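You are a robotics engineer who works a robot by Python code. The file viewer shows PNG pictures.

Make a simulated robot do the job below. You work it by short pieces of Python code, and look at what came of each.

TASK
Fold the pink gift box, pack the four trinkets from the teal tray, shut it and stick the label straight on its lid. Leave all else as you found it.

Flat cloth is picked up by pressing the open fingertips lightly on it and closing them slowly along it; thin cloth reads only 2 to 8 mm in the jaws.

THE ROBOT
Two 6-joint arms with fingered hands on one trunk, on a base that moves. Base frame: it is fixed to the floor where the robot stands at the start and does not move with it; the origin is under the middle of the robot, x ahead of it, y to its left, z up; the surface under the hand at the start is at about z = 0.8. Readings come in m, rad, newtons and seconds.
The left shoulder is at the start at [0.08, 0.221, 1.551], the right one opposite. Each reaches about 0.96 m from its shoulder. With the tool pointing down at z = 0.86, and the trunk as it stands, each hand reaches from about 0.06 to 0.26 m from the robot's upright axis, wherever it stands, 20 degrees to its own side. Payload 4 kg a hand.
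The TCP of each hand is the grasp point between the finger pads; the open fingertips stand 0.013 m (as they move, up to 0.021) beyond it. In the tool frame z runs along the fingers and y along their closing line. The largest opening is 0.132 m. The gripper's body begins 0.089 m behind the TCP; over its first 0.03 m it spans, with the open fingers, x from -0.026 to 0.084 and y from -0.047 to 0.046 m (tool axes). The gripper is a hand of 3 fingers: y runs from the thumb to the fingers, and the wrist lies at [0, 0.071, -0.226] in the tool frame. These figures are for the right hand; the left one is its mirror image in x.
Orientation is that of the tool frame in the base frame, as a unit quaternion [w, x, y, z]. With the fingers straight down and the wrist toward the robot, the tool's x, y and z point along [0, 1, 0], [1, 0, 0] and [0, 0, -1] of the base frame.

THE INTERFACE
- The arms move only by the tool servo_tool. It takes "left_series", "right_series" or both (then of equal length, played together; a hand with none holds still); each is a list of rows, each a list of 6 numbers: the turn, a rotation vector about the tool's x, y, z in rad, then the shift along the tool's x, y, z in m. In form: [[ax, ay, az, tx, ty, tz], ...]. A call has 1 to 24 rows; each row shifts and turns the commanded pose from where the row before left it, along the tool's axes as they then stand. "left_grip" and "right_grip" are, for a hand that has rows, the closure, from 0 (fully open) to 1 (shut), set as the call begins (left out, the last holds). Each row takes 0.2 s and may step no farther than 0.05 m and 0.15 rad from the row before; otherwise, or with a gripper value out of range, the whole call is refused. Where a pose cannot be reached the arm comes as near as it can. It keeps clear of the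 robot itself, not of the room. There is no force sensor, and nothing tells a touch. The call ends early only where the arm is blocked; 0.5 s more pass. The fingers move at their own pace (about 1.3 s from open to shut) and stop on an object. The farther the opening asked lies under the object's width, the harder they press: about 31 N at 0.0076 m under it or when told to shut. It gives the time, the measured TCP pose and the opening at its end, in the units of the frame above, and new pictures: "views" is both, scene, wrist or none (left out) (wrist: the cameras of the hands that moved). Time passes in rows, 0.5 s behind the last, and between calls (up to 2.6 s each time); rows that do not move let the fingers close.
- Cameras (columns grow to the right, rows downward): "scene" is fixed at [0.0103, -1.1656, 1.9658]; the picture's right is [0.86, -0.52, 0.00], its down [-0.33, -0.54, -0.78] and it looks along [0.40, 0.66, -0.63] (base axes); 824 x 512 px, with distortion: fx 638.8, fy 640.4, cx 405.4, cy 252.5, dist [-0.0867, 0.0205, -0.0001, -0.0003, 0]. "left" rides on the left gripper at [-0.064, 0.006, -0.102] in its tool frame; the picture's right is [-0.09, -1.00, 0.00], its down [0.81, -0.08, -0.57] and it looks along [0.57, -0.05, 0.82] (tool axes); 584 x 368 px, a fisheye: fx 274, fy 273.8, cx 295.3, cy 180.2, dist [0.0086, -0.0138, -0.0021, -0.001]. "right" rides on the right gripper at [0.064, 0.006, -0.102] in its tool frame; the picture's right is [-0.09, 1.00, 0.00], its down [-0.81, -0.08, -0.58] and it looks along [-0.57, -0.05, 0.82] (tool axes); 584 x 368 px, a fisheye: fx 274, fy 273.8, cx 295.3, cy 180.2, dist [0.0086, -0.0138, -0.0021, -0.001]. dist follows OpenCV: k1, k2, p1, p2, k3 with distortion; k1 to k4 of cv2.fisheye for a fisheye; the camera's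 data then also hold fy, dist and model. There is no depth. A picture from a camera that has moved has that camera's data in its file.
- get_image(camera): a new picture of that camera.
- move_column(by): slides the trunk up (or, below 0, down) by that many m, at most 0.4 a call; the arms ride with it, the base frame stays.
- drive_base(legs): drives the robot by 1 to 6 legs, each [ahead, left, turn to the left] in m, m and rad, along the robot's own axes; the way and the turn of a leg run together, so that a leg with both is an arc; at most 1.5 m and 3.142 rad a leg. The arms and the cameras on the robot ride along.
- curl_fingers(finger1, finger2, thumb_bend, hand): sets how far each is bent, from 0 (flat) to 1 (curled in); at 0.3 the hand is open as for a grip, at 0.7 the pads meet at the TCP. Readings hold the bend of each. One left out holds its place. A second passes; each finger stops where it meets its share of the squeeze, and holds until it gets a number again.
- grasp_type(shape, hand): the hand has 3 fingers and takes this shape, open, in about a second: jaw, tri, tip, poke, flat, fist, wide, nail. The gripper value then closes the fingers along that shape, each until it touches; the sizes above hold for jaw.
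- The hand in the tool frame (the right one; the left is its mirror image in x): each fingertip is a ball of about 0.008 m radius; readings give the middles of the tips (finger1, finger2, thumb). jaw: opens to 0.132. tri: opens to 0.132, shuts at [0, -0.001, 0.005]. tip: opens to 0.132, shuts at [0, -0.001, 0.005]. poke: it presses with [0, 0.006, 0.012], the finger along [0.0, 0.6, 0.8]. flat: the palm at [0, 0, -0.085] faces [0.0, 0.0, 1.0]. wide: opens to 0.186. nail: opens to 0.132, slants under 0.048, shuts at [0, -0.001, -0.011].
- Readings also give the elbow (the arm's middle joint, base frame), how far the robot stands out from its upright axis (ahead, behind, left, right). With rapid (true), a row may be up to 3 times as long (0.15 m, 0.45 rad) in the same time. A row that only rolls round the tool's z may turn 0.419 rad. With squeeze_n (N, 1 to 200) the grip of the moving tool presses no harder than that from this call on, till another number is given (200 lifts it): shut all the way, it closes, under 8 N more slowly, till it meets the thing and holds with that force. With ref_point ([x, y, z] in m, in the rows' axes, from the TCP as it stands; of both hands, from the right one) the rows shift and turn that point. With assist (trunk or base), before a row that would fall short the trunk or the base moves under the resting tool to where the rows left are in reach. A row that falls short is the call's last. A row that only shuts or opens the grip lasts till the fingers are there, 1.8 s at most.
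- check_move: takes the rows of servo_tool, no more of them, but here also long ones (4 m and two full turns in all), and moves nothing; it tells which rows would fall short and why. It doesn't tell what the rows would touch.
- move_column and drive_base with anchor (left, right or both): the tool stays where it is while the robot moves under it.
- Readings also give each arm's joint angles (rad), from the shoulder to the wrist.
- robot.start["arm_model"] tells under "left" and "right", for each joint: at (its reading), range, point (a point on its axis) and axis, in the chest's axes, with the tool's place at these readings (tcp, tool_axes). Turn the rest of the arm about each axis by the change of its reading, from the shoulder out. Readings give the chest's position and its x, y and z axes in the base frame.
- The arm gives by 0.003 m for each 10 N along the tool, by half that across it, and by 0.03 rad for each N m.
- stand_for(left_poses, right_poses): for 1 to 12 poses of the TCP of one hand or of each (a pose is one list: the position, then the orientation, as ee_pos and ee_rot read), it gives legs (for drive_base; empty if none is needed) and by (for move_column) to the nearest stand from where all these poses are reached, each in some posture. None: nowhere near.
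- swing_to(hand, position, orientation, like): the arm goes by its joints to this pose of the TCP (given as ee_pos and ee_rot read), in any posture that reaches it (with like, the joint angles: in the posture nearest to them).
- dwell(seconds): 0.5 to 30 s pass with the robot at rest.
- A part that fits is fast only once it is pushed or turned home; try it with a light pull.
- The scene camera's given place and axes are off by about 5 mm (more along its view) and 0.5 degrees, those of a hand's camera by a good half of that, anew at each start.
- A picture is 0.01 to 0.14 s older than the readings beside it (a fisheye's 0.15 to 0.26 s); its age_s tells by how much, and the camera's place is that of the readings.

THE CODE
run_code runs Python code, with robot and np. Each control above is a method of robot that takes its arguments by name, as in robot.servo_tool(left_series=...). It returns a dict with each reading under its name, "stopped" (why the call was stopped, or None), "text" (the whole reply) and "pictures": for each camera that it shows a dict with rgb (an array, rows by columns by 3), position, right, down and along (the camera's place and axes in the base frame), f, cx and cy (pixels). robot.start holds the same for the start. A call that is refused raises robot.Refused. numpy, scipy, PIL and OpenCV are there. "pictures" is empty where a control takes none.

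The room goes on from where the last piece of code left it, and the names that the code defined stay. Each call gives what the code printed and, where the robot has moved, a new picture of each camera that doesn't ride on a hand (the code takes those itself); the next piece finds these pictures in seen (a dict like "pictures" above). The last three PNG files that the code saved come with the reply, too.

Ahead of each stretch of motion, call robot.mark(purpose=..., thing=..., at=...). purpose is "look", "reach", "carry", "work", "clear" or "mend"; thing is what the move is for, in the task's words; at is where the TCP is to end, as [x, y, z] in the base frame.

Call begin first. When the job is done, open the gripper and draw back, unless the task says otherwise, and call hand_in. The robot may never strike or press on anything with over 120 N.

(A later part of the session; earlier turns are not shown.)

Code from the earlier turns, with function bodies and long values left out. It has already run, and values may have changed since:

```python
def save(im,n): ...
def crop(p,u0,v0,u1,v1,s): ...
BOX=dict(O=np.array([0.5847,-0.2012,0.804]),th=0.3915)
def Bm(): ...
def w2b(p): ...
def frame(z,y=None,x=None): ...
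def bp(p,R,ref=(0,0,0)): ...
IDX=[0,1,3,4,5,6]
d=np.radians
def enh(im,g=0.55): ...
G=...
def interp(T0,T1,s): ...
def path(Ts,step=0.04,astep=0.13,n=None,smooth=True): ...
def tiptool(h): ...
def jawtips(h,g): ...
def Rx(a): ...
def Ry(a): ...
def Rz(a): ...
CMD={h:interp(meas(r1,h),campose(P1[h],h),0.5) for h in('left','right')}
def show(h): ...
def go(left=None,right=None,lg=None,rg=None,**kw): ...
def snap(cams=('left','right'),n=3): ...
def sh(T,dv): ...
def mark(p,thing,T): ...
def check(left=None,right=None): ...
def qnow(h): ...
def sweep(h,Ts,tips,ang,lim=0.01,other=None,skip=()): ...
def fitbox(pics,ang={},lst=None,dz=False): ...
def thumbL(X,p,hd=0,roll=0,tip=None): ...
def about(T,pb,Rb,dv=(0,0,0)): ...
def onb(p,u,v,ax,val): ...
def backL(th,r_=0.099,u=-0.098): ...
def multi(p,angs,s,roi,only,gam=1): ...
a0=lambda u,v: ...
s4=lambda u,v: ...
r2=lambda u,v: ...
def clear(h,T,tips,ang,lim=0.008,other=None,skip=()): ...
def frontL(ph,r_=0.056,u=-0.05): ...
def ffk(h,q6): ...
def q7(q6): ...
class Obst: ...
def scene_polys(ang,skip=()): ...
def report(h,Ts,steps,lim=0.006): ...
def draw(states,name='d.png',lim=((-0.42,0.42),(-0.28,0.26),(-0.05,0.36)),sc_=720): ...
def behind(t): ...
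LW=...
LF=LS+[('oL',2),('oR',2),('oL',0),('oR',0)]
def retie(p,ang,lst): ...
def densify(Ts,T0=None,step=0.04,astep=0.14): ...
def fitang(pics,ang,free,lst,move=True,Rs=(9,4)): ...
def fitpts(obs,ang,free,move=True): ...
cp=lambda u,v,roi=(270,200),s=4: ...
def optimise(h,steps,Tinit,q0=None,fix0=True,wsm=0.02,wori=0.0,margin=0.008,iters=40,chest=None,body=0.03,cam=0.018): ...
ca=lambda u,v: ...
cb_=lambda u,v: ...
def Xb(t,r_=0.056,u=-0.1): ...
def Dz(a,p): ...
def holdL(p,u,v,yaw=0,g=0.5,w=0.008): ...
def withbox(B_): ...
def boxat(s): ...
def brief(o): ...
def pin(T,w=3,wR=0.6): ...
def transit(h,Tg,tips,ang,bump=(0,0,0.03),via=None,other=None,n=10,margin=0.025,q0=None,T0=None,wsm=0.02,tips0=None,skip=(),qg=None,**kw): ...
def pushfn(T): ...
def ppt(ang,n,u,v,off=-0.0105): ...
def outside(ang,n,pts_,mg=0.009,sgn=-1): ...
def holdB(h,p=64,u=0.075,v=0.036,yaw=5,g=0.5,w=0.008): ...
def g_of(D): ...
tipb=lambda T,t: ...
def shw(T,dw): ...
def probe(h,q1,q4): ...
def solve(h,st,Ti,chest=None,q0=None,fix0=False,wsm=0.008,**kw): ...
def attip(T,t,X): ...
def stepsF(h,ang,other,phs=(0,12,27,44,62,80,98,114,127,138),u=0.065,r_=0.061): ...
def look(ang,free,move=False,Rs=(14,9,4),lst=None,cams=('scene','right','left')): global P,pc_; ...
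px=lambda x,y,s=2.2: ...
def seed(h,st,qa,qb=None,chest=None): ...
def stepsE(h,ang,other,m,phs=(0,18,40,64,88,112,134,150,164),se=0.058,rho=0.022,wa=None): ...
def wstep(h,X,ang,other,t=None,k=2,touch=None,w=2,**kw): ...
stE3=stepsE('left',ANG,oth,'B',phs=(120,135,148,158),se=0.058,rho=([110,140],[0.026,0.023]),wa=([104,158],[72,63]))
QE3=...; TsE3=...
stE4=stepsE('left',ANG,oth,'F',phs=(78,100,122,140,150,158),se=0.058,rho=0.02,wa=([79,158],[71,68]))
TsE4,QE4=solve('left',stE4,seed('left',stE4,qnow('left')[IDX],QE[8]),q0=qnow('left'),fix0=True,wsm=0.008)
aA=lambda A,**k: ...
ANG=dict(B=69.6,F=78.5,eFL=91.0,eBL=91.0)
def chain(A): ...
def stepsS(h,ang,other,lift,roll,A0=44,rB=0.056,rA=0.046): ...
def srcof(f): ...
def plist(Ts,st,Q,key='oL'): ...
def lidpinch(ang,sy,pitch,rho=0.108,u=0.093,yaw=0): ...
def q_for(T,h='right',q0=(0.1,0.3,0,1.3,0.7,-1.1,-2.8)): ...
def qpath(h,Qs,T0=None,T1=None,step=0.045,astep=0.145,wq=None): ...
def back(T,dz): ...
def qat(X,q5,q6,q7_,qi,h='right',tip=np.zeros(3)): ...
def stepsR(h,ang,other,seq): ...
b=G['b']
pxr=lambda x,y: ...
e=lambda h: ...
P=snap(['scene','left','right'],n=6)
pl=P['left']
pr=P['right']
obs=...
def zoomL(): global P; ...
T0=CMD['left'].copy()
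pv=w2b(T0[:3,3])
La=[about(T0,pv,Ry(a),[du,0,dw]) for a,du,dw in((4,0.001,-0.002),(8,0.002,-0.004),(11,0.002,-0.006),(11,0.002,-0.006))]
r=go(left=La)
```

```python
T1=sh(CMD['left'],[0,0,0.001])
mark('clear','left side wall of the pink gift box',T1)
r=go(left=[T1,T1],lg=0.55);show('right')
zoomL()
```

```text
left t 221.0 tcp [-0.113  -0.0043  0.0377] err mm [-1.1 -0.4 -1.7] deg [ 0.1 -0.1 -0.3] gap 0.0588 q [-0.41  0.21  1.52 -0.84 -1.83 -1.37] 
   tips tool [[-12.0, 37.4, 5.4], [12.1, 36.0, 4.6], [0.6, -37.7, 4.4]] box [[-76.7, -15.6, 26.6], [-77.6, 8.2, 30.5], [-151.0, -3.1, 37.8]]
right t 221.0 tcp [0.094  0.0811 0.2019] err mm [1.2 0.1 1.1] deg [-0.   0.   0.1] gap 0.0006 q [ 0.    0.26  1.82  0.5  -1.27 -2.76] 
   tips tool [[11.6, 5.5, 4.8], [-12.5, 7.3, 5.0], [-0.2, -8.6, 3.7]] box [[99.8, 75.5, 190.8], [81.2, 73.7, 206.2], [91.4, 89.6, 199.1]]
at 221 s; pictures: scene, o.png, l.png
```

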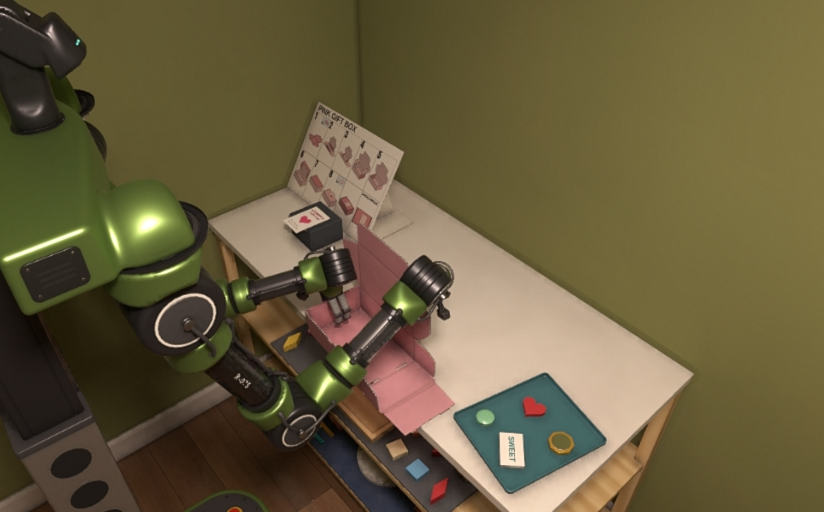

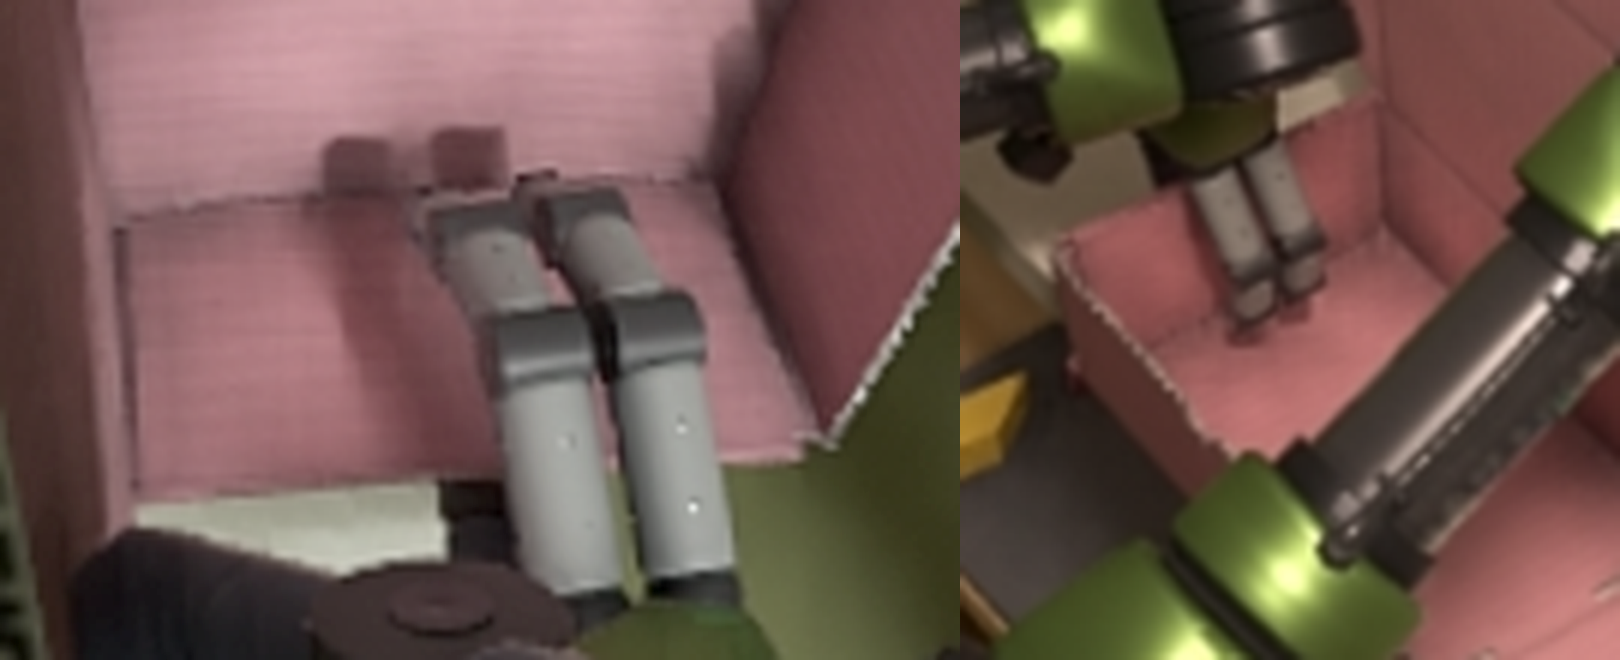

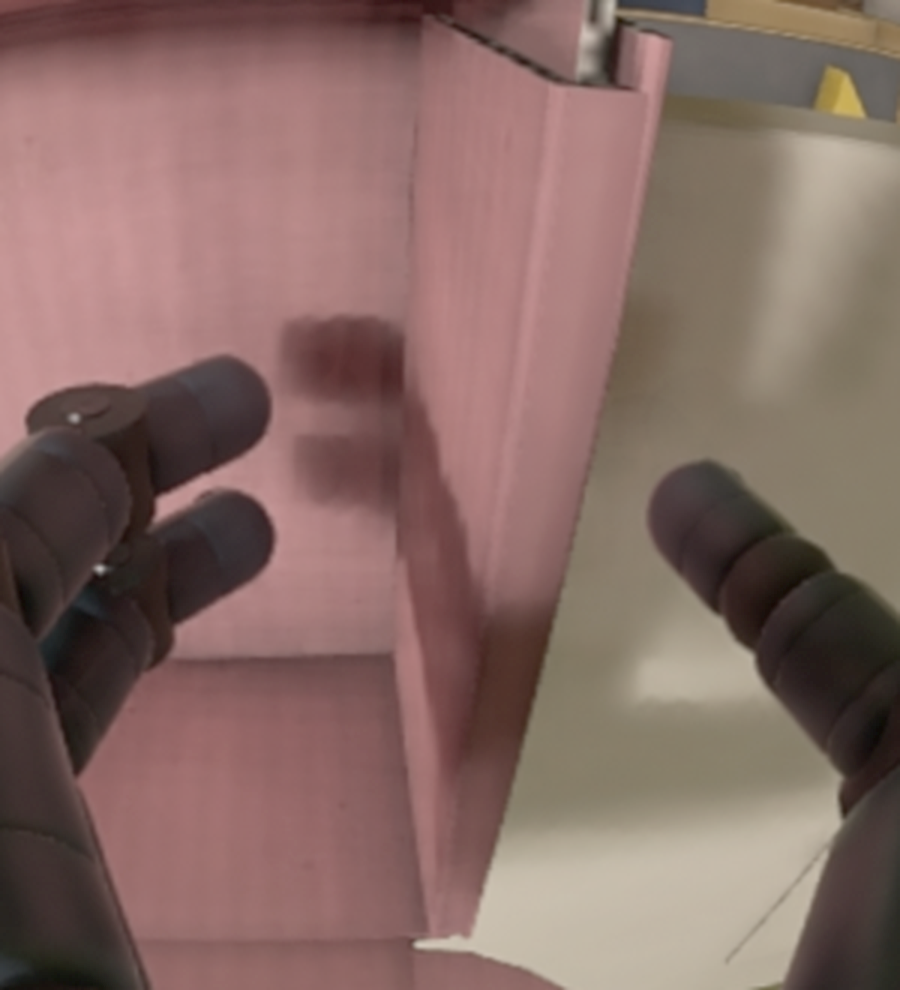

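```python
ANG.update(B=90,F=89,oL=90,sL=90,iL=90,eFL=90,eBL=90)
BOX['O']=np.array([0.4875,-0.1925,0.8059]);BOX['th']=d(3.9)
LW2=[e_ for e_ in LW if not e_[0].startswith('eBL')];LF2=[e_ for e_ in LF if e_[0] not in('eFL','iL','oL')]+[('oL',1)]
a_=look(ANG,['B','F'],move=True,lst=LW2+LF2,Rs=(8,4,3))
for nm_,Ts,st,Q in(('E3',TsE3,stE3,QE3),('E4',TsE4,stE4,QE4)):
    print(nm_,len(Ts),len(st))
    for i,(T,s_) in enumerate(zip(Ts,st)):
        Rb=Bm().T@T[:3,:3];print(i,{k:round(float(v)) for k,v in s_['ang'].items()},np.round(s_['goals'][0][1],3),'z',Rb[:,2].round(2),'y',Rb[:,1].round(2),'q',np.round(Q[i],2))
print(stE3[0]['touch'],stE4[0]['touch'])
```

```text
box [ 0.4904 -0.1896  0.8059] 5.44 {'B': 91.2, 'F': 85.8, 'eFL': 90.0, 'eBL': 90.0, 'oL': 90.0, 'sL': 90.0, 'iL': 90.0} [136, 75, 18]
E3 4 4
0 {'B': 69, 'F': 72, 'eFL': 79, 'eBL': 120} [-0.094  0.034  0.043] z [ 0.86 -0.51 -0.06] y [-0.19 -0.43  0.88] q [ 0.21  0.62  0.69  0.82 -1.7  -2.66]
1 {'B': 67, 'F': 72, 'eFL': 79, 'eBL': 135} [-0.081  0.042  0.041] z [ 0.89 -0.45 -0.02] y [-0.26 -0.55  0.79] q [ 0.23  0.56  0.73  0.96 -1.63 -2.74]
2 {'B': 65, 'F': 72, 'eFL': 79, 'eBL': 148} [-0.071  0.051  0.038] z [ 0.92 -0.4  -0.02] y [-0.26 -0.63  0.73] q [ 0.23  0.51  0.77  1.03 -1.56 -2.79]
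3 {'B': 63, 'F': 72, 'eFL': 79, 'eBL': 158} [-0.064  0.06   0.035] z [ 0.94 -0.35 -0.02] y [-0.24 -0.68  0.69] q [ 0.23  0.48  0.8   1.09 -1.49 -2.82]
E4 6 6
0 {'B': 73, 'F': 71, 'eFL': 78, 'eBL': 91} [-0.137 -0.032  0.037] z [ 1.   -0.09 -0.04] y [ 0.03 -0.12  0.99] q [ 0.37  0.27  1.25  0.79 -1.83 -2.04]
1 {'B': 73, 'F': 70, 'eFL': 100, 'eBL': 91} [-0.115 -0.029  0.039] z [ 1.   -0.07 -0.01] y [ 0.   -0.12  0.99] q [ 0.33  0.25  1.27  0.83 -1.8  -1.99]
2 {'B': 73, 'F': 69, 'eFL': 122, 'eBL': 91} [-0.092 -0.033  0.038] z [ 1.   -0.07  0.01] y [-0.02 -0.09  1.  ] q [ 0.3   0.23  1.28  0.85 -1.78 -1.95]
3 {'B': 73, 'F': 69, 'eFL': 140, 'eBL': 91} [-0.077 -0.042  0.035] z [ 1.   -0.07  0.03] y [-0.03 -0.06  1.  ] q [ 0.27  0.21  1.3   0.86 -1.79 -1.91]
4 {'B': 73, 'F': 68, 'eFL': 150, 'eBL': 91} [-0.069 -0.049  0.033] z [ 1.   -0.07  0.02] y [-0.02 -0.02  1.  ] q [ 0.26  0.19  1.31  0.85 -1.79 -1.88]
5 {'B': 73, 'F': 68, 'eFL': 158, 'eBL': 91} [-0.064 -0.056  0.03 ] z [ 1.   -0.07  0.02] y [-0.01  0.01  1.  ] q [ 0.24  0.18  1.32  0.84 -1.8  -1.85]
{('', 'w'): 0.03, ('', 'lid'): 0.03, ('th', 'w'): 0.012, ('th_tip', 'eBL'): 0, ('th_2', 'eBL'): 0.0, ('th_1', 'eBL'): 0.002} {('', 'w'): 0.018, ('', 'lid'): 0.018, ('th', 'w'): 0.01, ('th_tip', 'eFL'): 0, ('th_2', 'eFL'): 0.0, ('th_1', 'eFL'): 0.002}
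at 221 s; pictures: o.png, l.png
```

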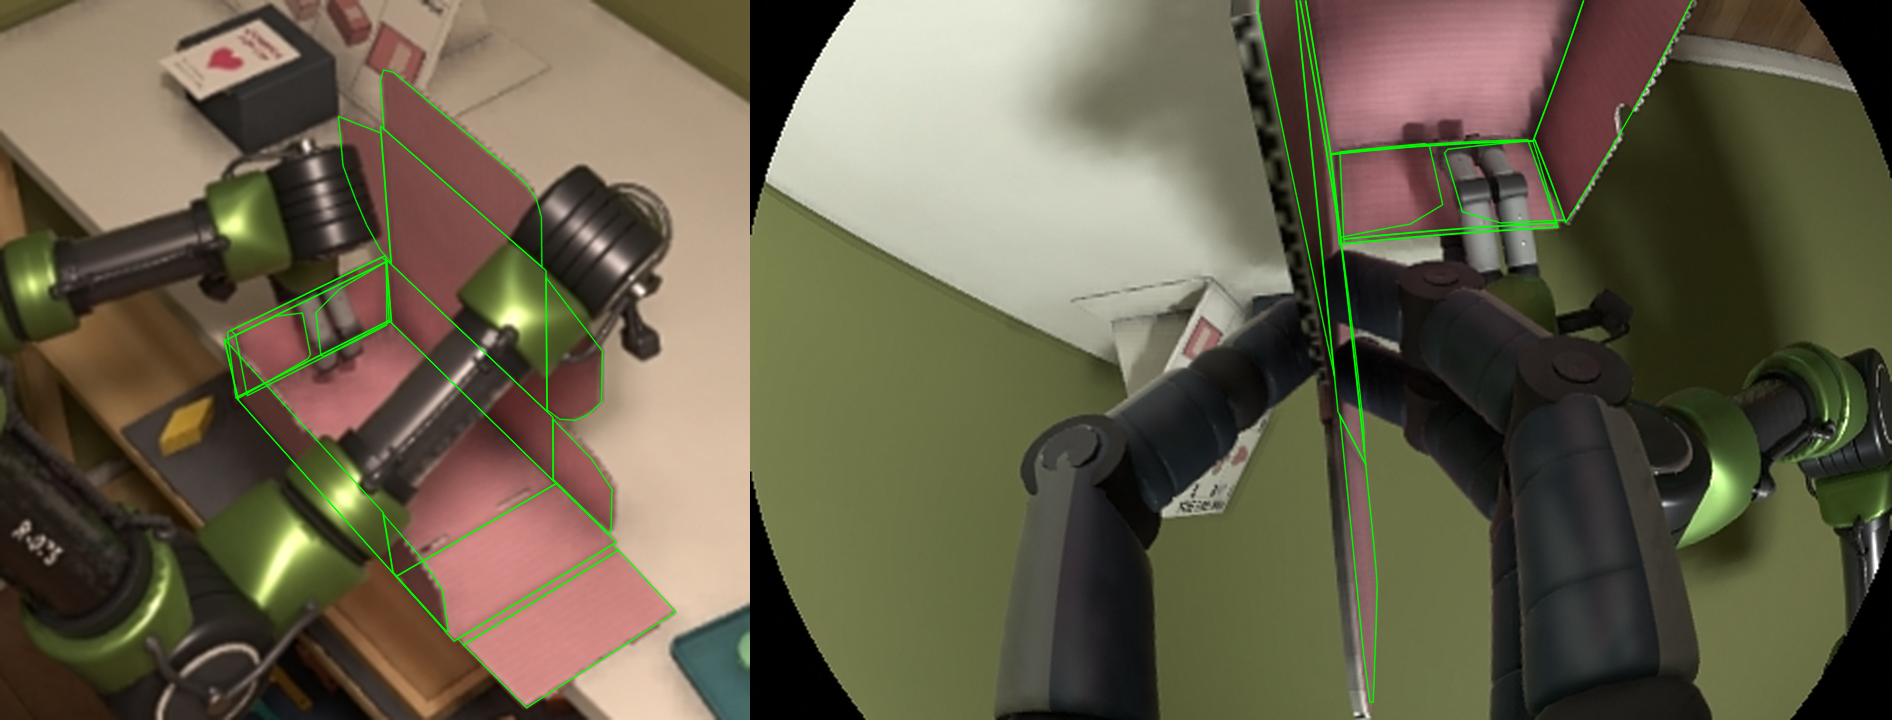

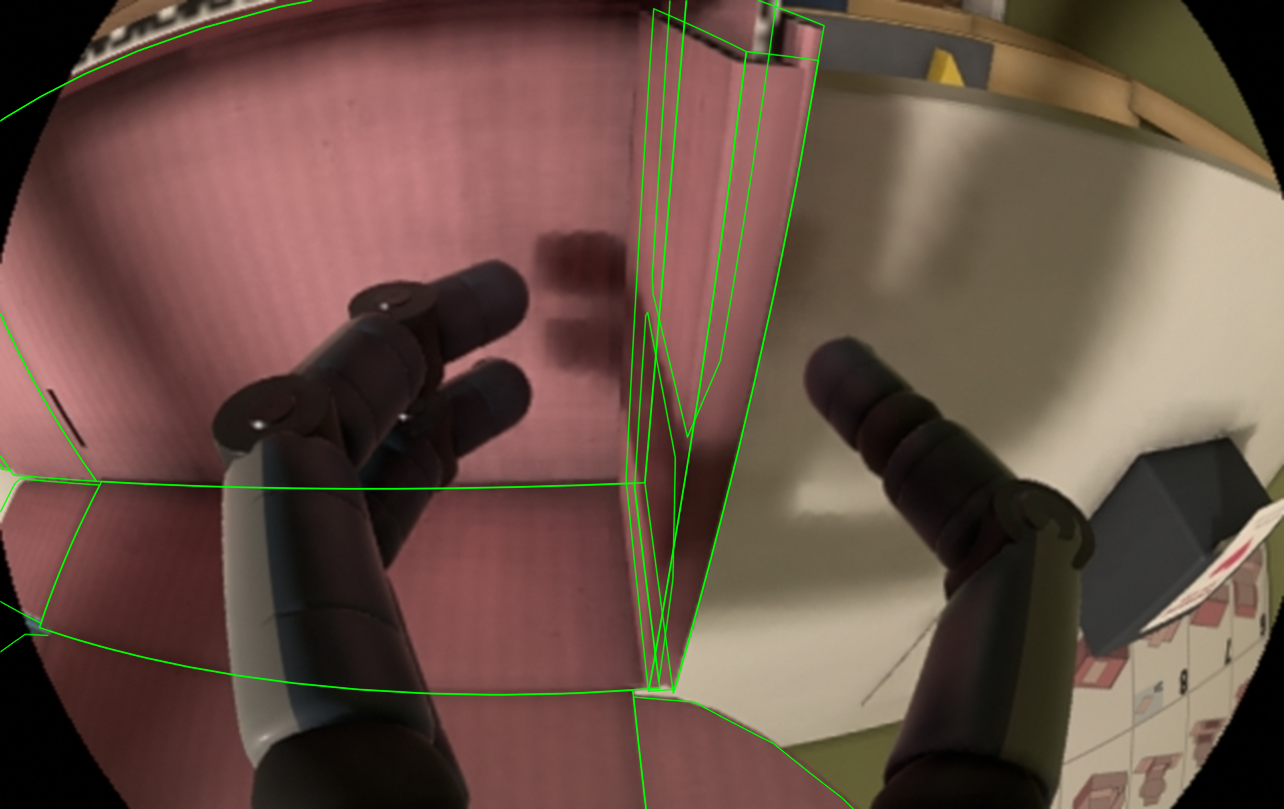

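```python
ANG.update(B=89,F=86)
tOL=jawtips('left',0)
def holdE(u=-0.011,v=0.0,tilt=3,lean=4,w=0.0065):
    R=Rx(lean)@Ry(tilt)@frame([0,0,-1],y=[1,0,0]);P_=tOL[:2]@R.T;lo=tOL[np.argmin(P_[:,2])]
    T=bp([u,v,0],R,tOL[:2].mean(0));T[2,3]+=w-tipb(T,lo)[2];return T
for u_ in(-0.02,-0.011,0.0):
  for lean in(0,4):
    T=holdE(u_,lean=lean);print(u_,lean,q_for(T,'left',qnow('left'))[0].round(2),tipb(T,tOL[2]).round(3),brief(clear('left',T,tOL,ANG,0.02)))
THL=holdE(-0.011,lean=3);othL=('left',THL,tOL)
stB=stepsE('right',ANG,othL,'B',phs=(0,18,40,64,88,112,134,148,158),se=0.058,rho=([0,90,158],[0.028,0.032,0.036]))
Ti=seed('right',stB[:5],[0.14,0.78,0.66,0.34,-1.55,-2.8],[0.2,0.62,0.72,0.75,-1.7,-2.6])+seed('right',stB[5:],[0.21,0.62,0.69,0.82,-1.7,-2.66],[0.23,0.48,0.8,1.09,-1.49,-2.8])
TsB,QB=solve('right',stB,Ti,q0=np.array([0.14,0.78,0,0.66,0.34,-1.55,-2.8]))
def elist(Ts,st,Q):
    for i,(T,s_) in enumerate(zip(Ts,st)):
        tb=w2b(s_['tips']@T[:3,:3].T+T[:3,3]);Rb=Bm().T@T[:3,:3]
        print(i,'th',(tb[2]*1000).round(0),'f',(tb[:2].mean(0)*1000).round(0),'z',Rb[:,2].round(2),'y',Rb[:,1].round(2),'q',np.round(Q[i],2))
elist(TsB,stB,QB)
```

```text
-0.02 0 [-0.4   0.31  1.34 -0.73 -1.86 -1.35] [-0.169 -0.     0.015] base:f1_tip=-2@None oL:th_0=10@None sL:th_0=10@None iL:th_0=15@None table:f1_tip=0@None
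-0.02 4 [-0.41  0.26  1.4  -0.74 -1.84 -1.31] [-0.169 -0.001  0.016] base:f1_tip=-2@None oL:th_0=10@None sL:th_0=10@None iL:th_0=16@None table:f1_tip=0@None
-0.011 0 [-0.42  0.32  1.32 -0.73 -1.87 -1.34] [-0.16  -0.     0.015] base:f1_tip=-2@None eFL:th_0=16@None eBL:th_0=17@None oL:th_0=2@None sL:th_0=2@None iL:th_0=8@None table:f1_tip=0@None
-0.011 4 [-0.43  0.27  1.39 -0.74 -1.84 -1.3 ] [-0.16  -0.001  0.016] base:f1_tip=-2@None eFL:th_0=15@None eBL:th_1=18@None oL:th_0=2@None sL:th_0=2@None iL:th_0=9@None table:f1_tip=0@None
0.0 0 [-0.44  0.33  1.3  -0.72 -1.88 -1.32] [-0.149 -0.     0.015] base:f1_tip=-2@None eFL:th_1=7@None eBL:th_1=7@None oL:th_0=-6@None sL:th_0=-6@None iL:th_0=-1@None table:f1_tip=0@None
0.0 4 [-0.45  0.29  1.37 -0.74 -1.85 -1.28] [-0.149 -0.001  0.016] base:f1_tip=-2@None eFL:th_1=6@None eBL:th_1=9@None oL:th_0=-6@None sL:th_0=-6@None iL:th_0=-1@None table:f1_tip=0@None
cost 0.00000 goal err 0.0000 q end [ 0.19  0.42  0.76  1.22 -1.48 -2.59] margin 0.27 max turn 0.12
    eBR:th_tip=2@5
0 th [172.  88.  28.] f [169.  -1. 147.] z [-0.71 -0.56 -0.43] y [-0.02 -0.6   0.8 ] q [ 0.18  0.6   0.91  0.55 -1.63 -2.68]
1 th [173.  70.  29.] f [176. -13. 153.] z [-0.73 -0.58 -0.36] y [ 0.03 -0.55  0.83] q [ 0.2   0.58  0.9   0.6  -1.67 -2.68]
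2 th [165.  49.  30.] f [179. -27. 158.] z [-0.76 -0.59 -0.26] y [ 0.09 -0.5   0.86] q [ 0.22  0.56  0.88  0.67 -1.72 -2.68]
3 th [149.  30.  32.] f [174. -39. 161.] z [-0.79 -0.59 -0.16] y [ 0.17 -0.46  0.87] q [ 0.23  0.54  0.86  0.75 -1.74 -2.67]
4 th [127.  20.  33.] f [162. -46. 162.] z [-0.83 -0.56 -0.05] y [ 0.24 -0.44  0.86] q [ 0.22  0.51  0.83  0.86 -1.72 -2.65]
5 th [102.  20.  34.] f [146. -46. 160.] z [-0.86 -0.5   0.04] y [ 0.3  -0.44  0.85] q [ 0.21  0.48  0.81  0.97 -1.67 -2.63]
6 th [82. 29. 35.] f [129. -40. 159.] z [-0.9  -0.42  0.11] y [ 0.32 -0.46  0.83] q [ 0.2   0.46  0.79  1.08 -1.59 -2.61]
7 th [71. 38. 36.] f [119. -33. 157.] z [-0.92 -0.35  0.17] y [ 0.33 -0.48  0.81] q [ 0.19  0.44  0.77  1.16 -1.53 -2.59]
8 th [64. 46. 37.] f [113. -27. 156.] z [-0.93 -0.28  0.21] y [ 0.33 -0.49  0.8 ] q [ 0.19  0.42  0.76  1.22 -1.48 -2.59]
at 221 s; pictures: none, as the robot has not moved
```

```python
THL=holdE(-0.016,tilt=1.5,lean=3);othL=('left',THL,tOL)
print(tipb(THL,tOL[0]),tipb(THL,tOL[1]),tipb(THL,tOL[2]),brief(clear('left',THL,tOL,ANG,0.02)))
tOR=jawtips('right',0)
qn=qnow('right')[IDX]
Tq=[interp(CMD['right'],TsB[0],s) for s in(0.1,0.35,0.65,0.9)]
Xs=[(0.135,0.152,0.215),(0.185,0.14,0.165),(0.195,0.12,0.095),(0.18,0.102,0.04)]
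Tq=[attip(T,tOR[2],X) for T,X in zip(Tq,Xs)]
Qw=[qn]+[q_for(T,'right',qn)[0] for T in Tq]+[QB[0]]
print(np.round(Qw,2))
Tstart=sh(TsB[0],[0,0.004,0])
R1=qpath('right',Qw,T1=Tstart,step=0.035,astep=0.12)
print(len(R1),brief(sweep('right',R1,tOR,ANG,0.03,othL)))
for T in R1: print(w2b(T[:3,3]).round(3),brief(clear('right',T,tOR,ANG,0.025,othL)))
A2=dict(ANG,eBR=91)
stF_=stepsE('right',A2,othL,'F',phs=(0,18,40,64,88,112,134,148,158),se=0.058,rho=([0,90,158],[0.028,0.032,0.036]))
Ti=seed('right',stF_,[0.41,-0.03,1.77,0.52,-1.83,-1.45],[0.22,0.15,1.4,0.8,-1.75,-1.8])
TsF_,QF_=solve('right',stF_,Ti,q0=np.array([0.41,-0.03,0,1.77,0.52,-1.83,-1.45]));elist(TsF_,stF_,QF_)
```

```text
[-0.016  -0.012   0.0065] [-0.016   0.012   0.0078] [-0.1649 -0.0003  0.012 ] base:f1_tip=-2@None eFL:th_0=18@None oL:th_0=7@None sL:th_0=7@None iL:th_0=12@None table:f1_tip=0@None
[[ 0.    0.26  1.82  0.5  -1.27 -2.76]
 [ 0.1   0.33  1.8   0.55 -1.44 -2.75]
 [ 0.2   0.4   1.61  0.59 -1.58 -2.76]
 [ 0.21  0.47  1.33  0.57 -1.63 -2.74]
 [ 0.19  0.57  1.    0.55 -1.61 -2.71]
 [ 0.18  0.6   0.91  0.55 -1.63 -2.68]]
9 eBR:th_tip=7@8 oR:th_tip=24@8 wR:f2_0=28@8 table:th_tip=22@8
[0.12  0.077 0.219] clear
[0.151 0.077 0.225] clear
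[0.176 0.073 0.207] clear
[0.188 0.069 0.186] clear
[0.193 0.065 0.165] clear
[0.195 0.06  0.143] clear
[0.192 0.059 0.121] clear
[0.183 0.056 0.101] eBR:th_tip=19@None
[0.174 0.05  0.09 ] eBR:th_tip=7@None oR:th_tip=24@None table:th_tip=22@None
cost 0.00000 goal err 0.0000 q end [ 0.07 -0.02  1.7   0.7  -1.59 -1.55] margin 0.18 max turn 0.06
    eFR:th_2=1@0
0 th [172. -90.  27.] f [111. -90. 163.] z [-0.91  0.03 -0.4 ] y [-0.4   0.    0.92] q [ 0.24 -0.06  1.85  0.47 -1.83 -1.63]
1 th [173. -71.  29.] f [110. -75. 165.] z [-0.91  0.06 -0.41] y [-0.41 -0.02  0.91] q [ 0.23 -0.04  1.84  0.46 -1.79 -1.62]
2 th [165. -50.  32.] f [104. -58. 167.] z [-0.91  0.1  -0.4 ] y [-0.41 -0.05  0.91] q [ 0.21 -0.02  1.82  0.47 -1.73 -1.6 ]
3 th [149. -32.  34.] f [ 92. -45. 171.] z [-0.92  0.13 -0.37] y [-0.38 -0.08  0.92] q [ 0.18 -0.01  1.79  0.5  -1.67 -1.58]
4 th [127. -22.  36.] f [ 76. -38. 175.] z [-0.94  0.13 -0.32] y [-0.33 -0.11  0.94] q [ 0.15 -0.    1.76  0.55 -1.62 -1.56]
5 th [102. -22.  37.] f [ 60. -39. 179.] z [-0.96  0.12 -0.27] y [-0.28 -0.11  0.95] q [ 0.11 -0.    1.73  0.6  -1.58 -1.55]
6 th [ 82. -31.  38.] f [ 47. -46. 182.] z [-0.97  0.09 -0.22] y [-0.23 -0.1   0.97] q [ 0.09 -0.01  1.72  0.65 -1.58 -1.55]
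7 th [ 71. -40.  38.] f [ 41. -53. 183.] z [-0.98  0.07 -0.19] y [-0.19 -0.09  0.98] q [ 0.08 -0.01  1.71  0.68 -1.58 -1.55]
8 th [ 64. -48.  38.] f [ 38. -59. 184.] z [-0.98  0.05 -0.17] y [-0.17 -0.07  0.98] q [ 0.07 -0.02  1.7   0.7  -1.59 -1.55]
at 221 s; pictures: none, as the robot has not moved
```

```python
THLp=shw(THL,[0,0,-0.0075])
La=[interp(CMD['left'],THL,0.5),shw(THL,[0,0,0.004]),shw(THL,[0,0,-0.003]),THLp]
La[0]=shw(La[0],[0,0,0.006])
check(left=La+[THLp]*8,right=[CMD['right']]*3+R1)
mark('work','base of the pink gift box, held down',THLp)
r=go(left=La,lg=0.0)
mark('reach','right back ear of the pink gift box',Tstart)
r=go(right=[CMD['right']]+R1,rg=0.0,squeeze_n=200);show('left')
a_=look(ANG,['B','F'],move=True,lst=LW2+LF2,Rs=(8,4,3))
```

```text
every row is in reach
left fingertips at the last pose, as now bent (base frame): [[0.473, -0.137, 0.806], [0.497, -0.135, 0.807], [0.478, -0.062, 0.809]]
right fingertips at the last pose, as now bent (base frame): [[0.544, -0.364, 0.893], [0.555, -0.346, 0.904], [0.559, -0.356, 0.888]]
left t 222.4 tcp [-0.0906 -0.0015  0.0097] err mm [-0.7 -1.1  3.1] deg [ 0.  -1.  -0.1] gap 0.1312 q [-0.4   0.27  1.38 -0.7  -1.82 -1.31] 
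   tips tool [[-11.6, 73.6, 4.4], [12.4, 74.4, 5.1], [-0.4, -75.6, 4.7]] box [[-17.0, -12.9, 4.0], [-16.2, 11.1, 4.5], [-166.2, -1.6, 5.7]]
right t 226.7 tcp [0.1764 0.0496 0.0887] err mm [ 2.6 -0.  -0.9] deg [0.1 0.2 0.4] gap 0.1317 q [ 0.18  0.62  0.86  0.55 -1.61 -2.7 ] 
   tips tool [[11.6, 74.6, 5.0], [-12.1, 73.3, 4.8], [-0.1, -75.3, 4.5]] box [[180.2, -4.5, 141.4], [163.6, 9.9, 150.3], [174.0, 92.3, 26.6]]
left t 226.7 tcp [-0.0902  0.0007  0.0095] err mm [-0.3  1.   2.9] deg [-0.1 -1.2 -0.2] gap 0.1318 q [-0.4   0.27  1.38 -0.7  -1.82 -1.31] 
   tips tool [[-11.5, 74.2, 4.8], [12.4, 74.4, 5.1], [-0.4, -75.6, 4.7]] box [[-16.0, -10.8, 3.7], [-15.8, 13.1, 4.6], [-165.8, 0.7, 5.2]]
box [ 0.4912 -0.1874  0.8059] 5.61 {'B': 90.7, 'F': 85.4, 'eFL': 90.0, 'eBL': 90.0, 'oL': 90.0, 'sL': 90.0, 'iL': 90.0} [101, 112, 6]
at 227 s; pictures: scene, o.png, l.png
```

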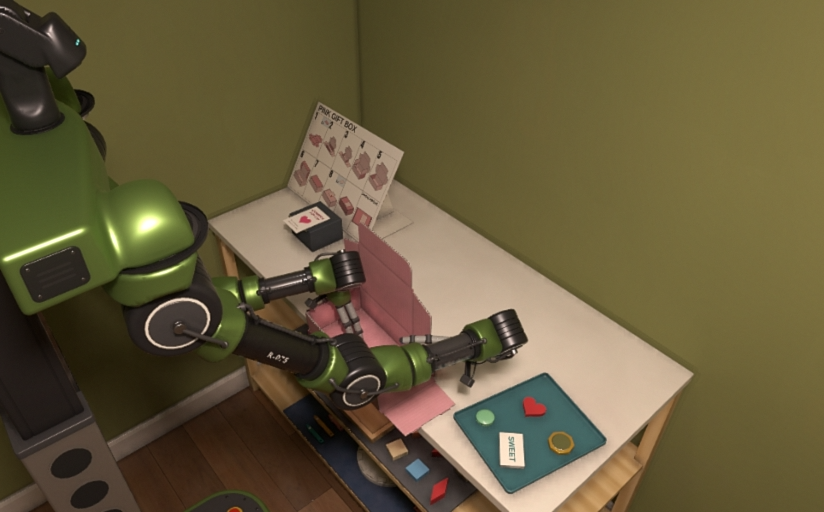

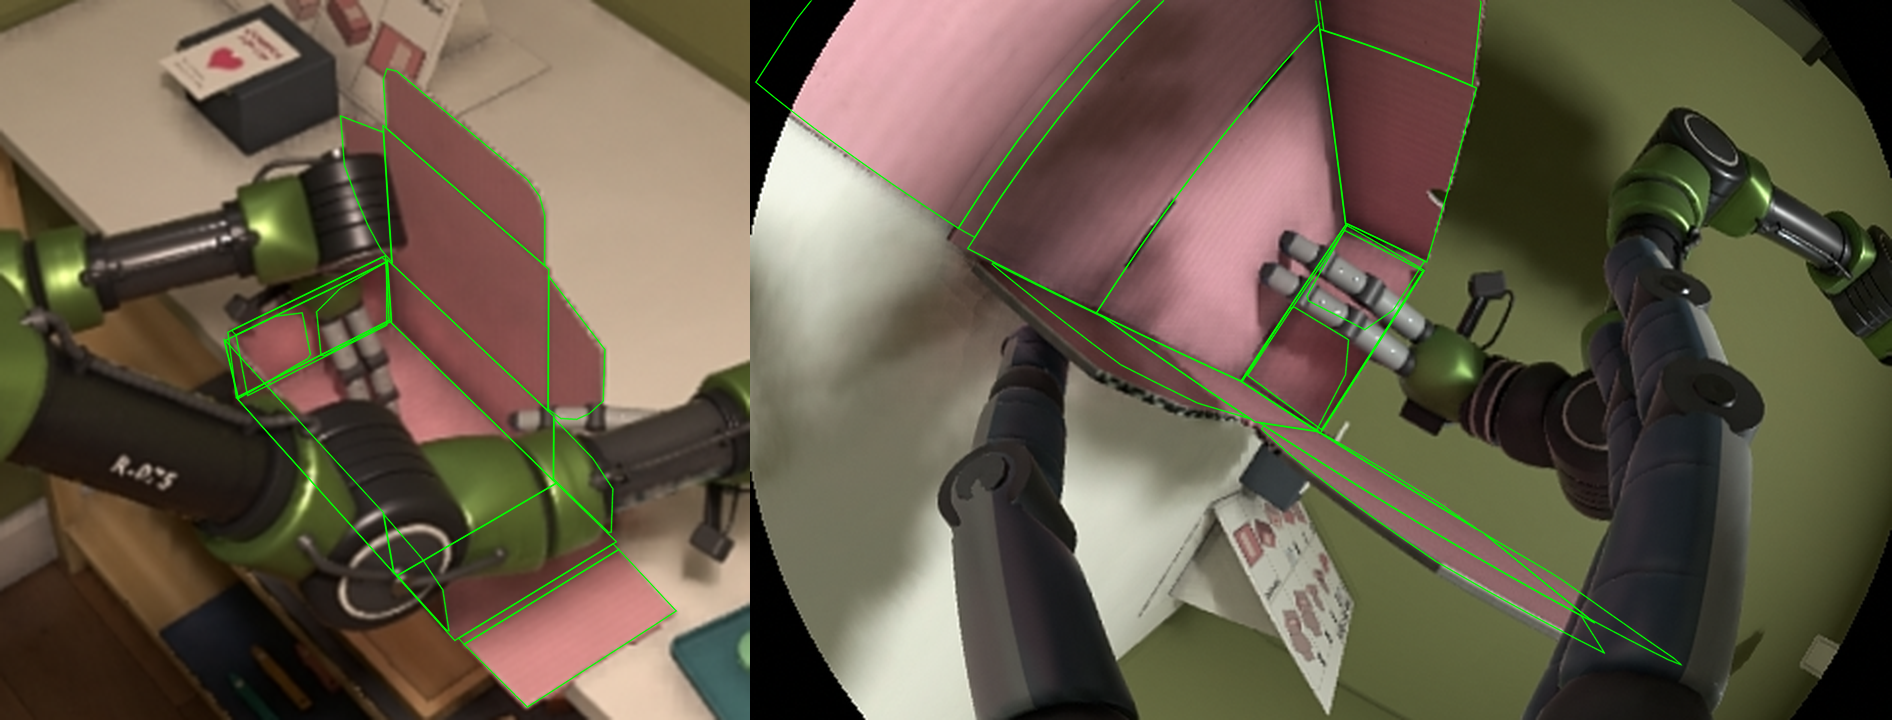

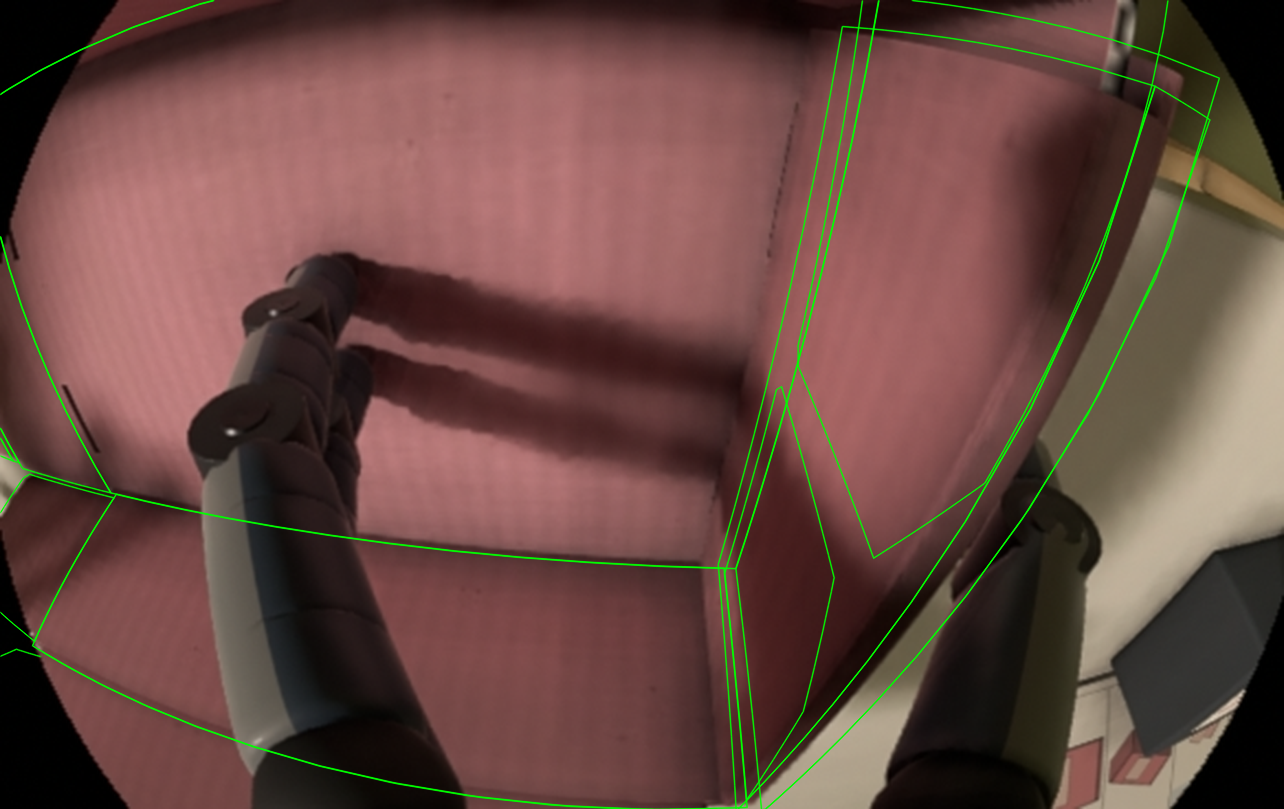

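```python
Ra=path([CMD['right']]+TsB,step=0.014,astep=0.1);print(len(Ra))
check(right=Ra)
mark('work','right back ear of the pink gift box',TsB[-1])
r=go(right=Ra);show('left')
a_=look(dict(ANG,eBR=157),['B','F','eBR'],move=True,lst=LW2+LF2,Rs=(8,4,3))
```

```text
11
every row is in reach
right fingertips at the last pose, as now bent (base frame): [[0.464, -0.307, 0.955], [0.484, -0.303, 0.969], [0.543, -0.249, 0.842]]
right t 229.5 tcp [0.095  0.0095 0.0961] err mm [-0.3  0.3  0.2] deg [-0.   0.2  0. ] gap 0.1317 q [ 0.19  0.43  0.74  1.22 -1.47 -2.6 ] 
   tips tool [[11.6, 74.6, 5.0], [-12.1, 73.3, 4.8], [-0.1, -75.3, 4.5]] box [[116.6, -38.4, 150.5], [113.5, -18.2, 162.7], [65.6, 45.6, 36.7]]
left t 229.5 tcp [-0.0879 -0.0003  0.0095] err mm [-0.1  0.9  2.9] deg [ 0.1 -1.2 -0.1] gap 0.1317 q [-0.4   0.27  1.38 -0.7  -1.82 -1.31] 
   tips tool [[-11.5, 74.2, 4.8], [12.4, 74.4, 5.1], [-0.4, -75.6, 4.7]] box [[-13.7, -11.8, 3.7], [-13.4, 12.1, 4.7], [-163.5, -0.1, 5.2]]
box [ 0.4944 -0.1928  0.8059] 4.99 {'B': 90.5, 'F': 85.0, 'eFL': 90.0, 'eBL': 90.0, 'oL': 90.0, 'sL': 90.0, 'iL': 90.0, 'eBR': 154.2} [120, 81, 9]
at 229 s; pictures: scene, o.png, l.png
```

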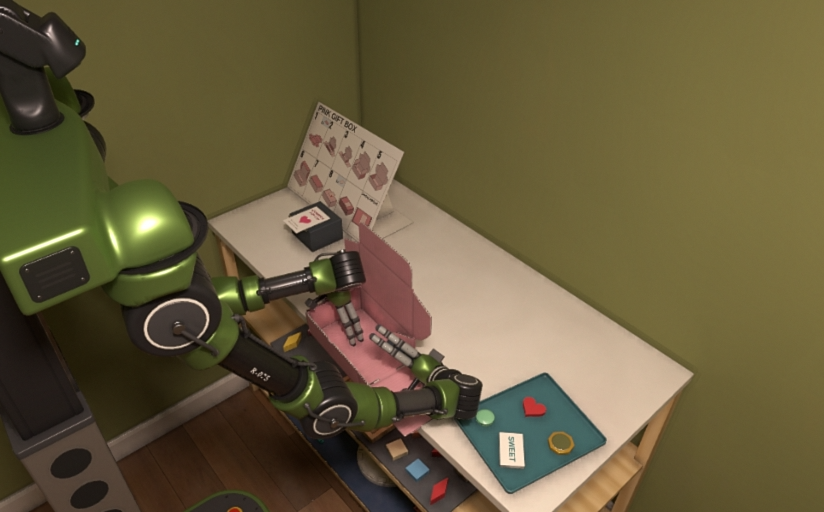

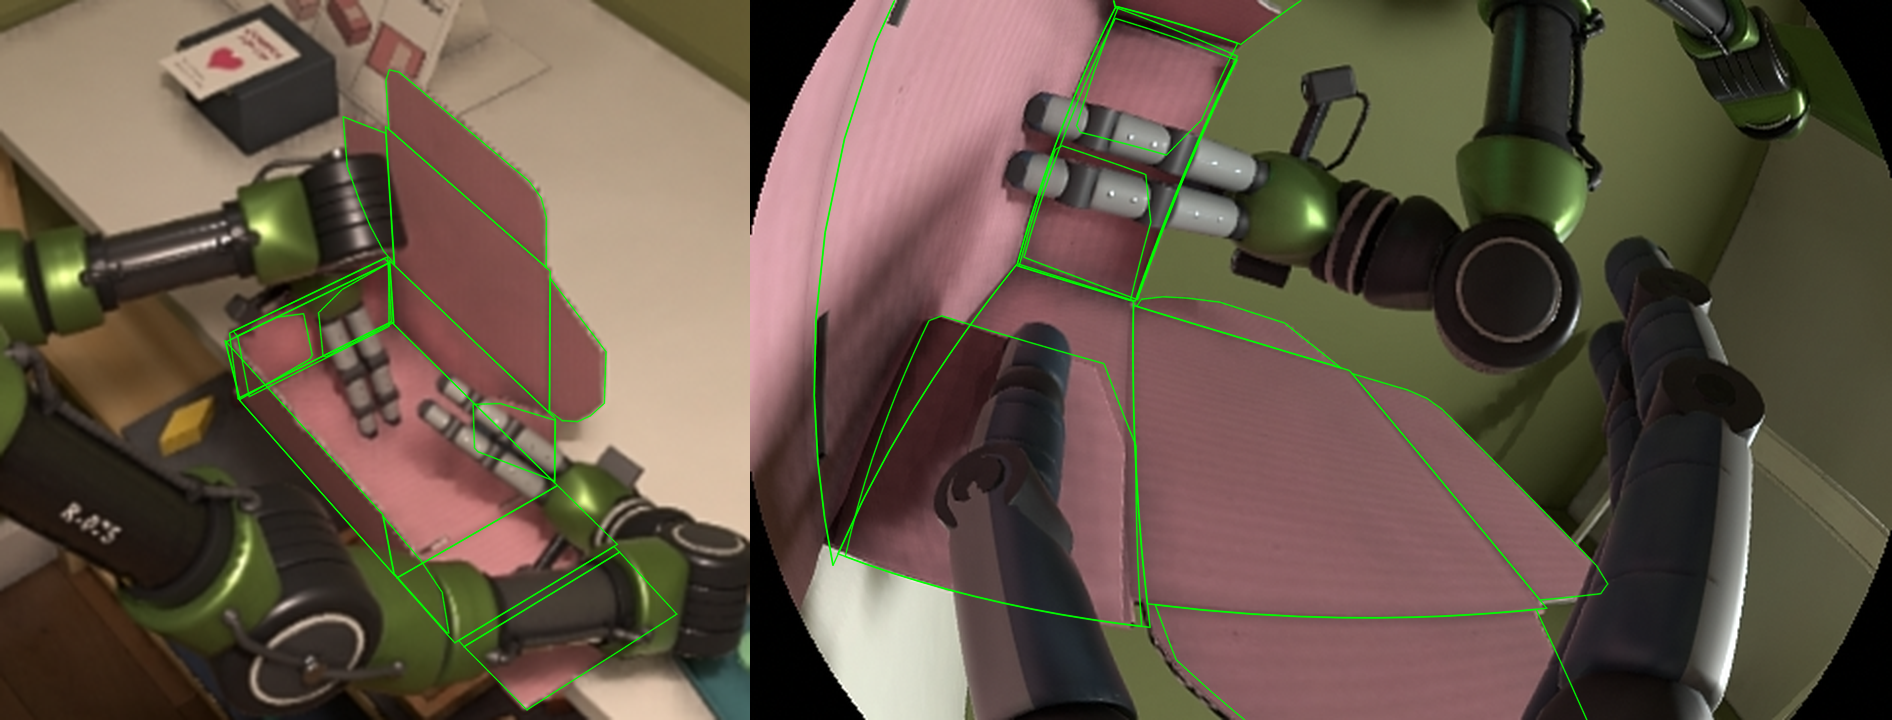

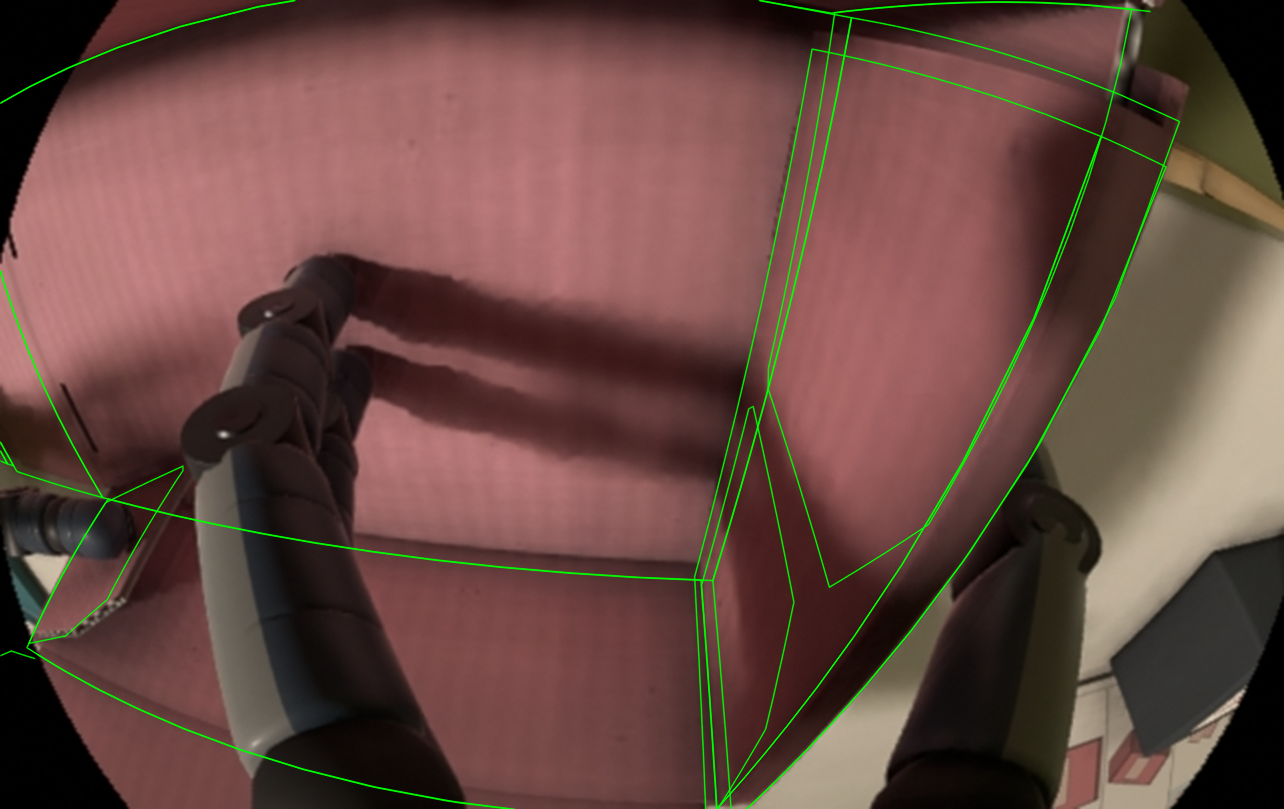

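```python
BOX['O']=np.array([0.4912,-0.1890,0.8059]);BOX['th']=d(5.4);ANG.update(B=90,F=85.5)
A2=dict(ANG,eBR=91)
stF_=stepsE('right',A2,othL,'F',phs=(0,18,40,64,88,112,134,148,160),se=0.058,rho=([0,90,158],[0.028,0.032,0.036]))
Ti=seed('right',stF_,[0.3,-0.03,1.77,0.55,-1.83,-1.6],[0.2,0.1,1.45,0.9,-1.7,-1.75])
TsF_,QF_=solve('right',stF_,Ti,q0=np.array([0.3,-0.03,0,1.77,0.55,-1.83,-1.6]));elist(TsF_,stF_,QF_)
print(brief(sweep('right',TsF_,tOR,[s['ang'] for s in stF_],0.04,othL)))
Tdeep=sh(CMD['right'],[-0.0015,0.004,0])
Tfs=sh(TsF_[0],[0,-0.005,0])
Wp=[sh(TsB[6],[0.002,-0.002,0]),sh(TsB[5],[0.004,-0.002,0])]
for s,X in((0.15,(0.14,0.008,0.036)),(0.45,(0.188,-0.025,0.036)),(0.75,(0.208,-0.07,0.033)),(0.92,(0.198,-0.098,0.03))):
    Wp.append(attip(interp(TsB[4],TsF_[0],s),tOR[2],X))
R2=path([Tdeep]+Wp+[Tfs],step=0.03,astep=0.13)
print(len(R2));check(right=[Tdeep]+R2)
for T in R2: print(tipb(T,tOR[2]).round(3),q_for(T,'right',qnow('right'))[0].round(2),brief(clear('right',T,tOR,A2,0.02,othL)))
```

```text
cost 0.00000 goal err 0.0000 q end [ 0.08 -0.    1.66  0.74 -1.59 -1.63] margin 0.18 max turn 0.06
    eFR:th_2=1@0
0 th [172. -90.  27.] f [120. -85. 166.] z [-0.94  0.04 -0.35] y [-0.35  0.03  0.94] q [ 0.27 -0.05  1.8   0.53 -1.83 -1.64]
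1 th [173. -72.  29.] f [118. -72. 168.] z [-0.93  0.06 -0.36] y [-0.36 -0.01  0.93] q [ 0.26 -0.03  1.79  0.52 -1.79 -1.64]
2 th [165. -50.  32.] f [111. -58. 171.] z [-0.93  0.08 -0.35] y [-0.36 -0.05  0.93] q [ 0.23 -0.01  1.77  0.53 -1.73 -1.63]
3 th [149. -32.  34.] f [ 98. -46. 174.] z [-0.94  0.1  -0.32] y [-0.33 -0.09  0.94] q [ 0.2   0.    1.75  0.55 -1.67 -1.62]
4 th [127. -22.  36.] f [ 82. -40. 177.] z [-0.95  0.1  -0.28] y [-0.29 -0.12  0.95] q [ 0.16  0.01  1.72  0.6  -1.61 -1.62]
5 th [102. -22.  38.] f [ 65. -42. 181.] z [-0.97  0.08 -0.23] y [-0.24 -0.13  0.96] q [ 0.13  0.01  1.69  0.64 -1.58 -1.61]
6 th [ 82. -31.  38.] f [ 52. -50. 183.] z [-0.98  0.05 -0.19] y [-0.19 -0.13  0.97] q [ 0.1   0.01  1.68  0.69 -1.57 -1.62]
7 th [ 71. -41.  38.] f [ 46. -58. 184.] z [-0.99  0.03 -0.16] y [-0.16 -0.12  0.98] q [ 0.09  0.    1.67  0.72 -1.58 -1.62]
8 th [ 63. -51.  38.] f [ 42. -66. 185.] z [-0.99  0.   -0.14] y [-0.14 -0.11  0.98] q [ 0.08 -0.    1.66  0.74 -1.59 -1.63]
eFR:th_2=1@0 oR:th_tip=21@1 sR:th_2=28@1 iR:th_2=31@1 table:th_tip=29@3 base:th_tip=29@4 eBR:th_2=19@5 hand:f2_tip=18@7 F:th_1=19@8
11
every row is in reach
right fingertips at the last pose, as now bent (base frame): [[0.401, -0.318, 0.972], [0.425, -0.316, 0.972], [0.413, -0.369, 0.833]]
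[0.076 0.032 0.036] [ 0.2   0.45  0.78  1.12 -1.55 -2.61] eBR:th_1=-7@None wR:knob=19@None
[0.096 0.021 0.035] [ 0.21  0.47  0.8   1.02 -1.63 -2.63] eBR:th_2=-8@None
[0.12  0.014 0.034] [ 0.23  0.45  0.9   0.92 -1.7  -2.57] eBR:th_tip=-2@None
[0.142 0.007 0.036] [ 0.25  0.4   1.05  0.82 -1.75 -2.46] clear
[ 0.165 -0.005  0.036] [ 0.3   0.33  1.19  0.78 -1.79 -2.35] clear
[ 0.184 -0.021  0.036] [ 0.34  0.26  1.31  0.74 -1.82 -2.24] clear
[ 0.196 -0.038  0.035] [ 0.36  0.19  1.44  0.7  -1.84 -2.13] clear
[ 0.205 -0.057  0.034] [ 0.38  0.11  1.55  0.65 -1.86 -2.02] clear
[ 0.208 -0.079  0.032] [ 0.39  0.04  1.67  0.6  -1.88 -1.91] eFR:th_tip=13@None
[ 0.197 -0.098  0.03 ] [ 0.36 -0.04  1.78  0.56 -1.87 -1.78] eFR:th_tip=13@None
[ 0.172 -0.095  0.027] [ 0.27 -0.06  1.81  0.53 -1.83 -1.64] eFR:th_2=6@None
at 229 s; pictures: scene
```

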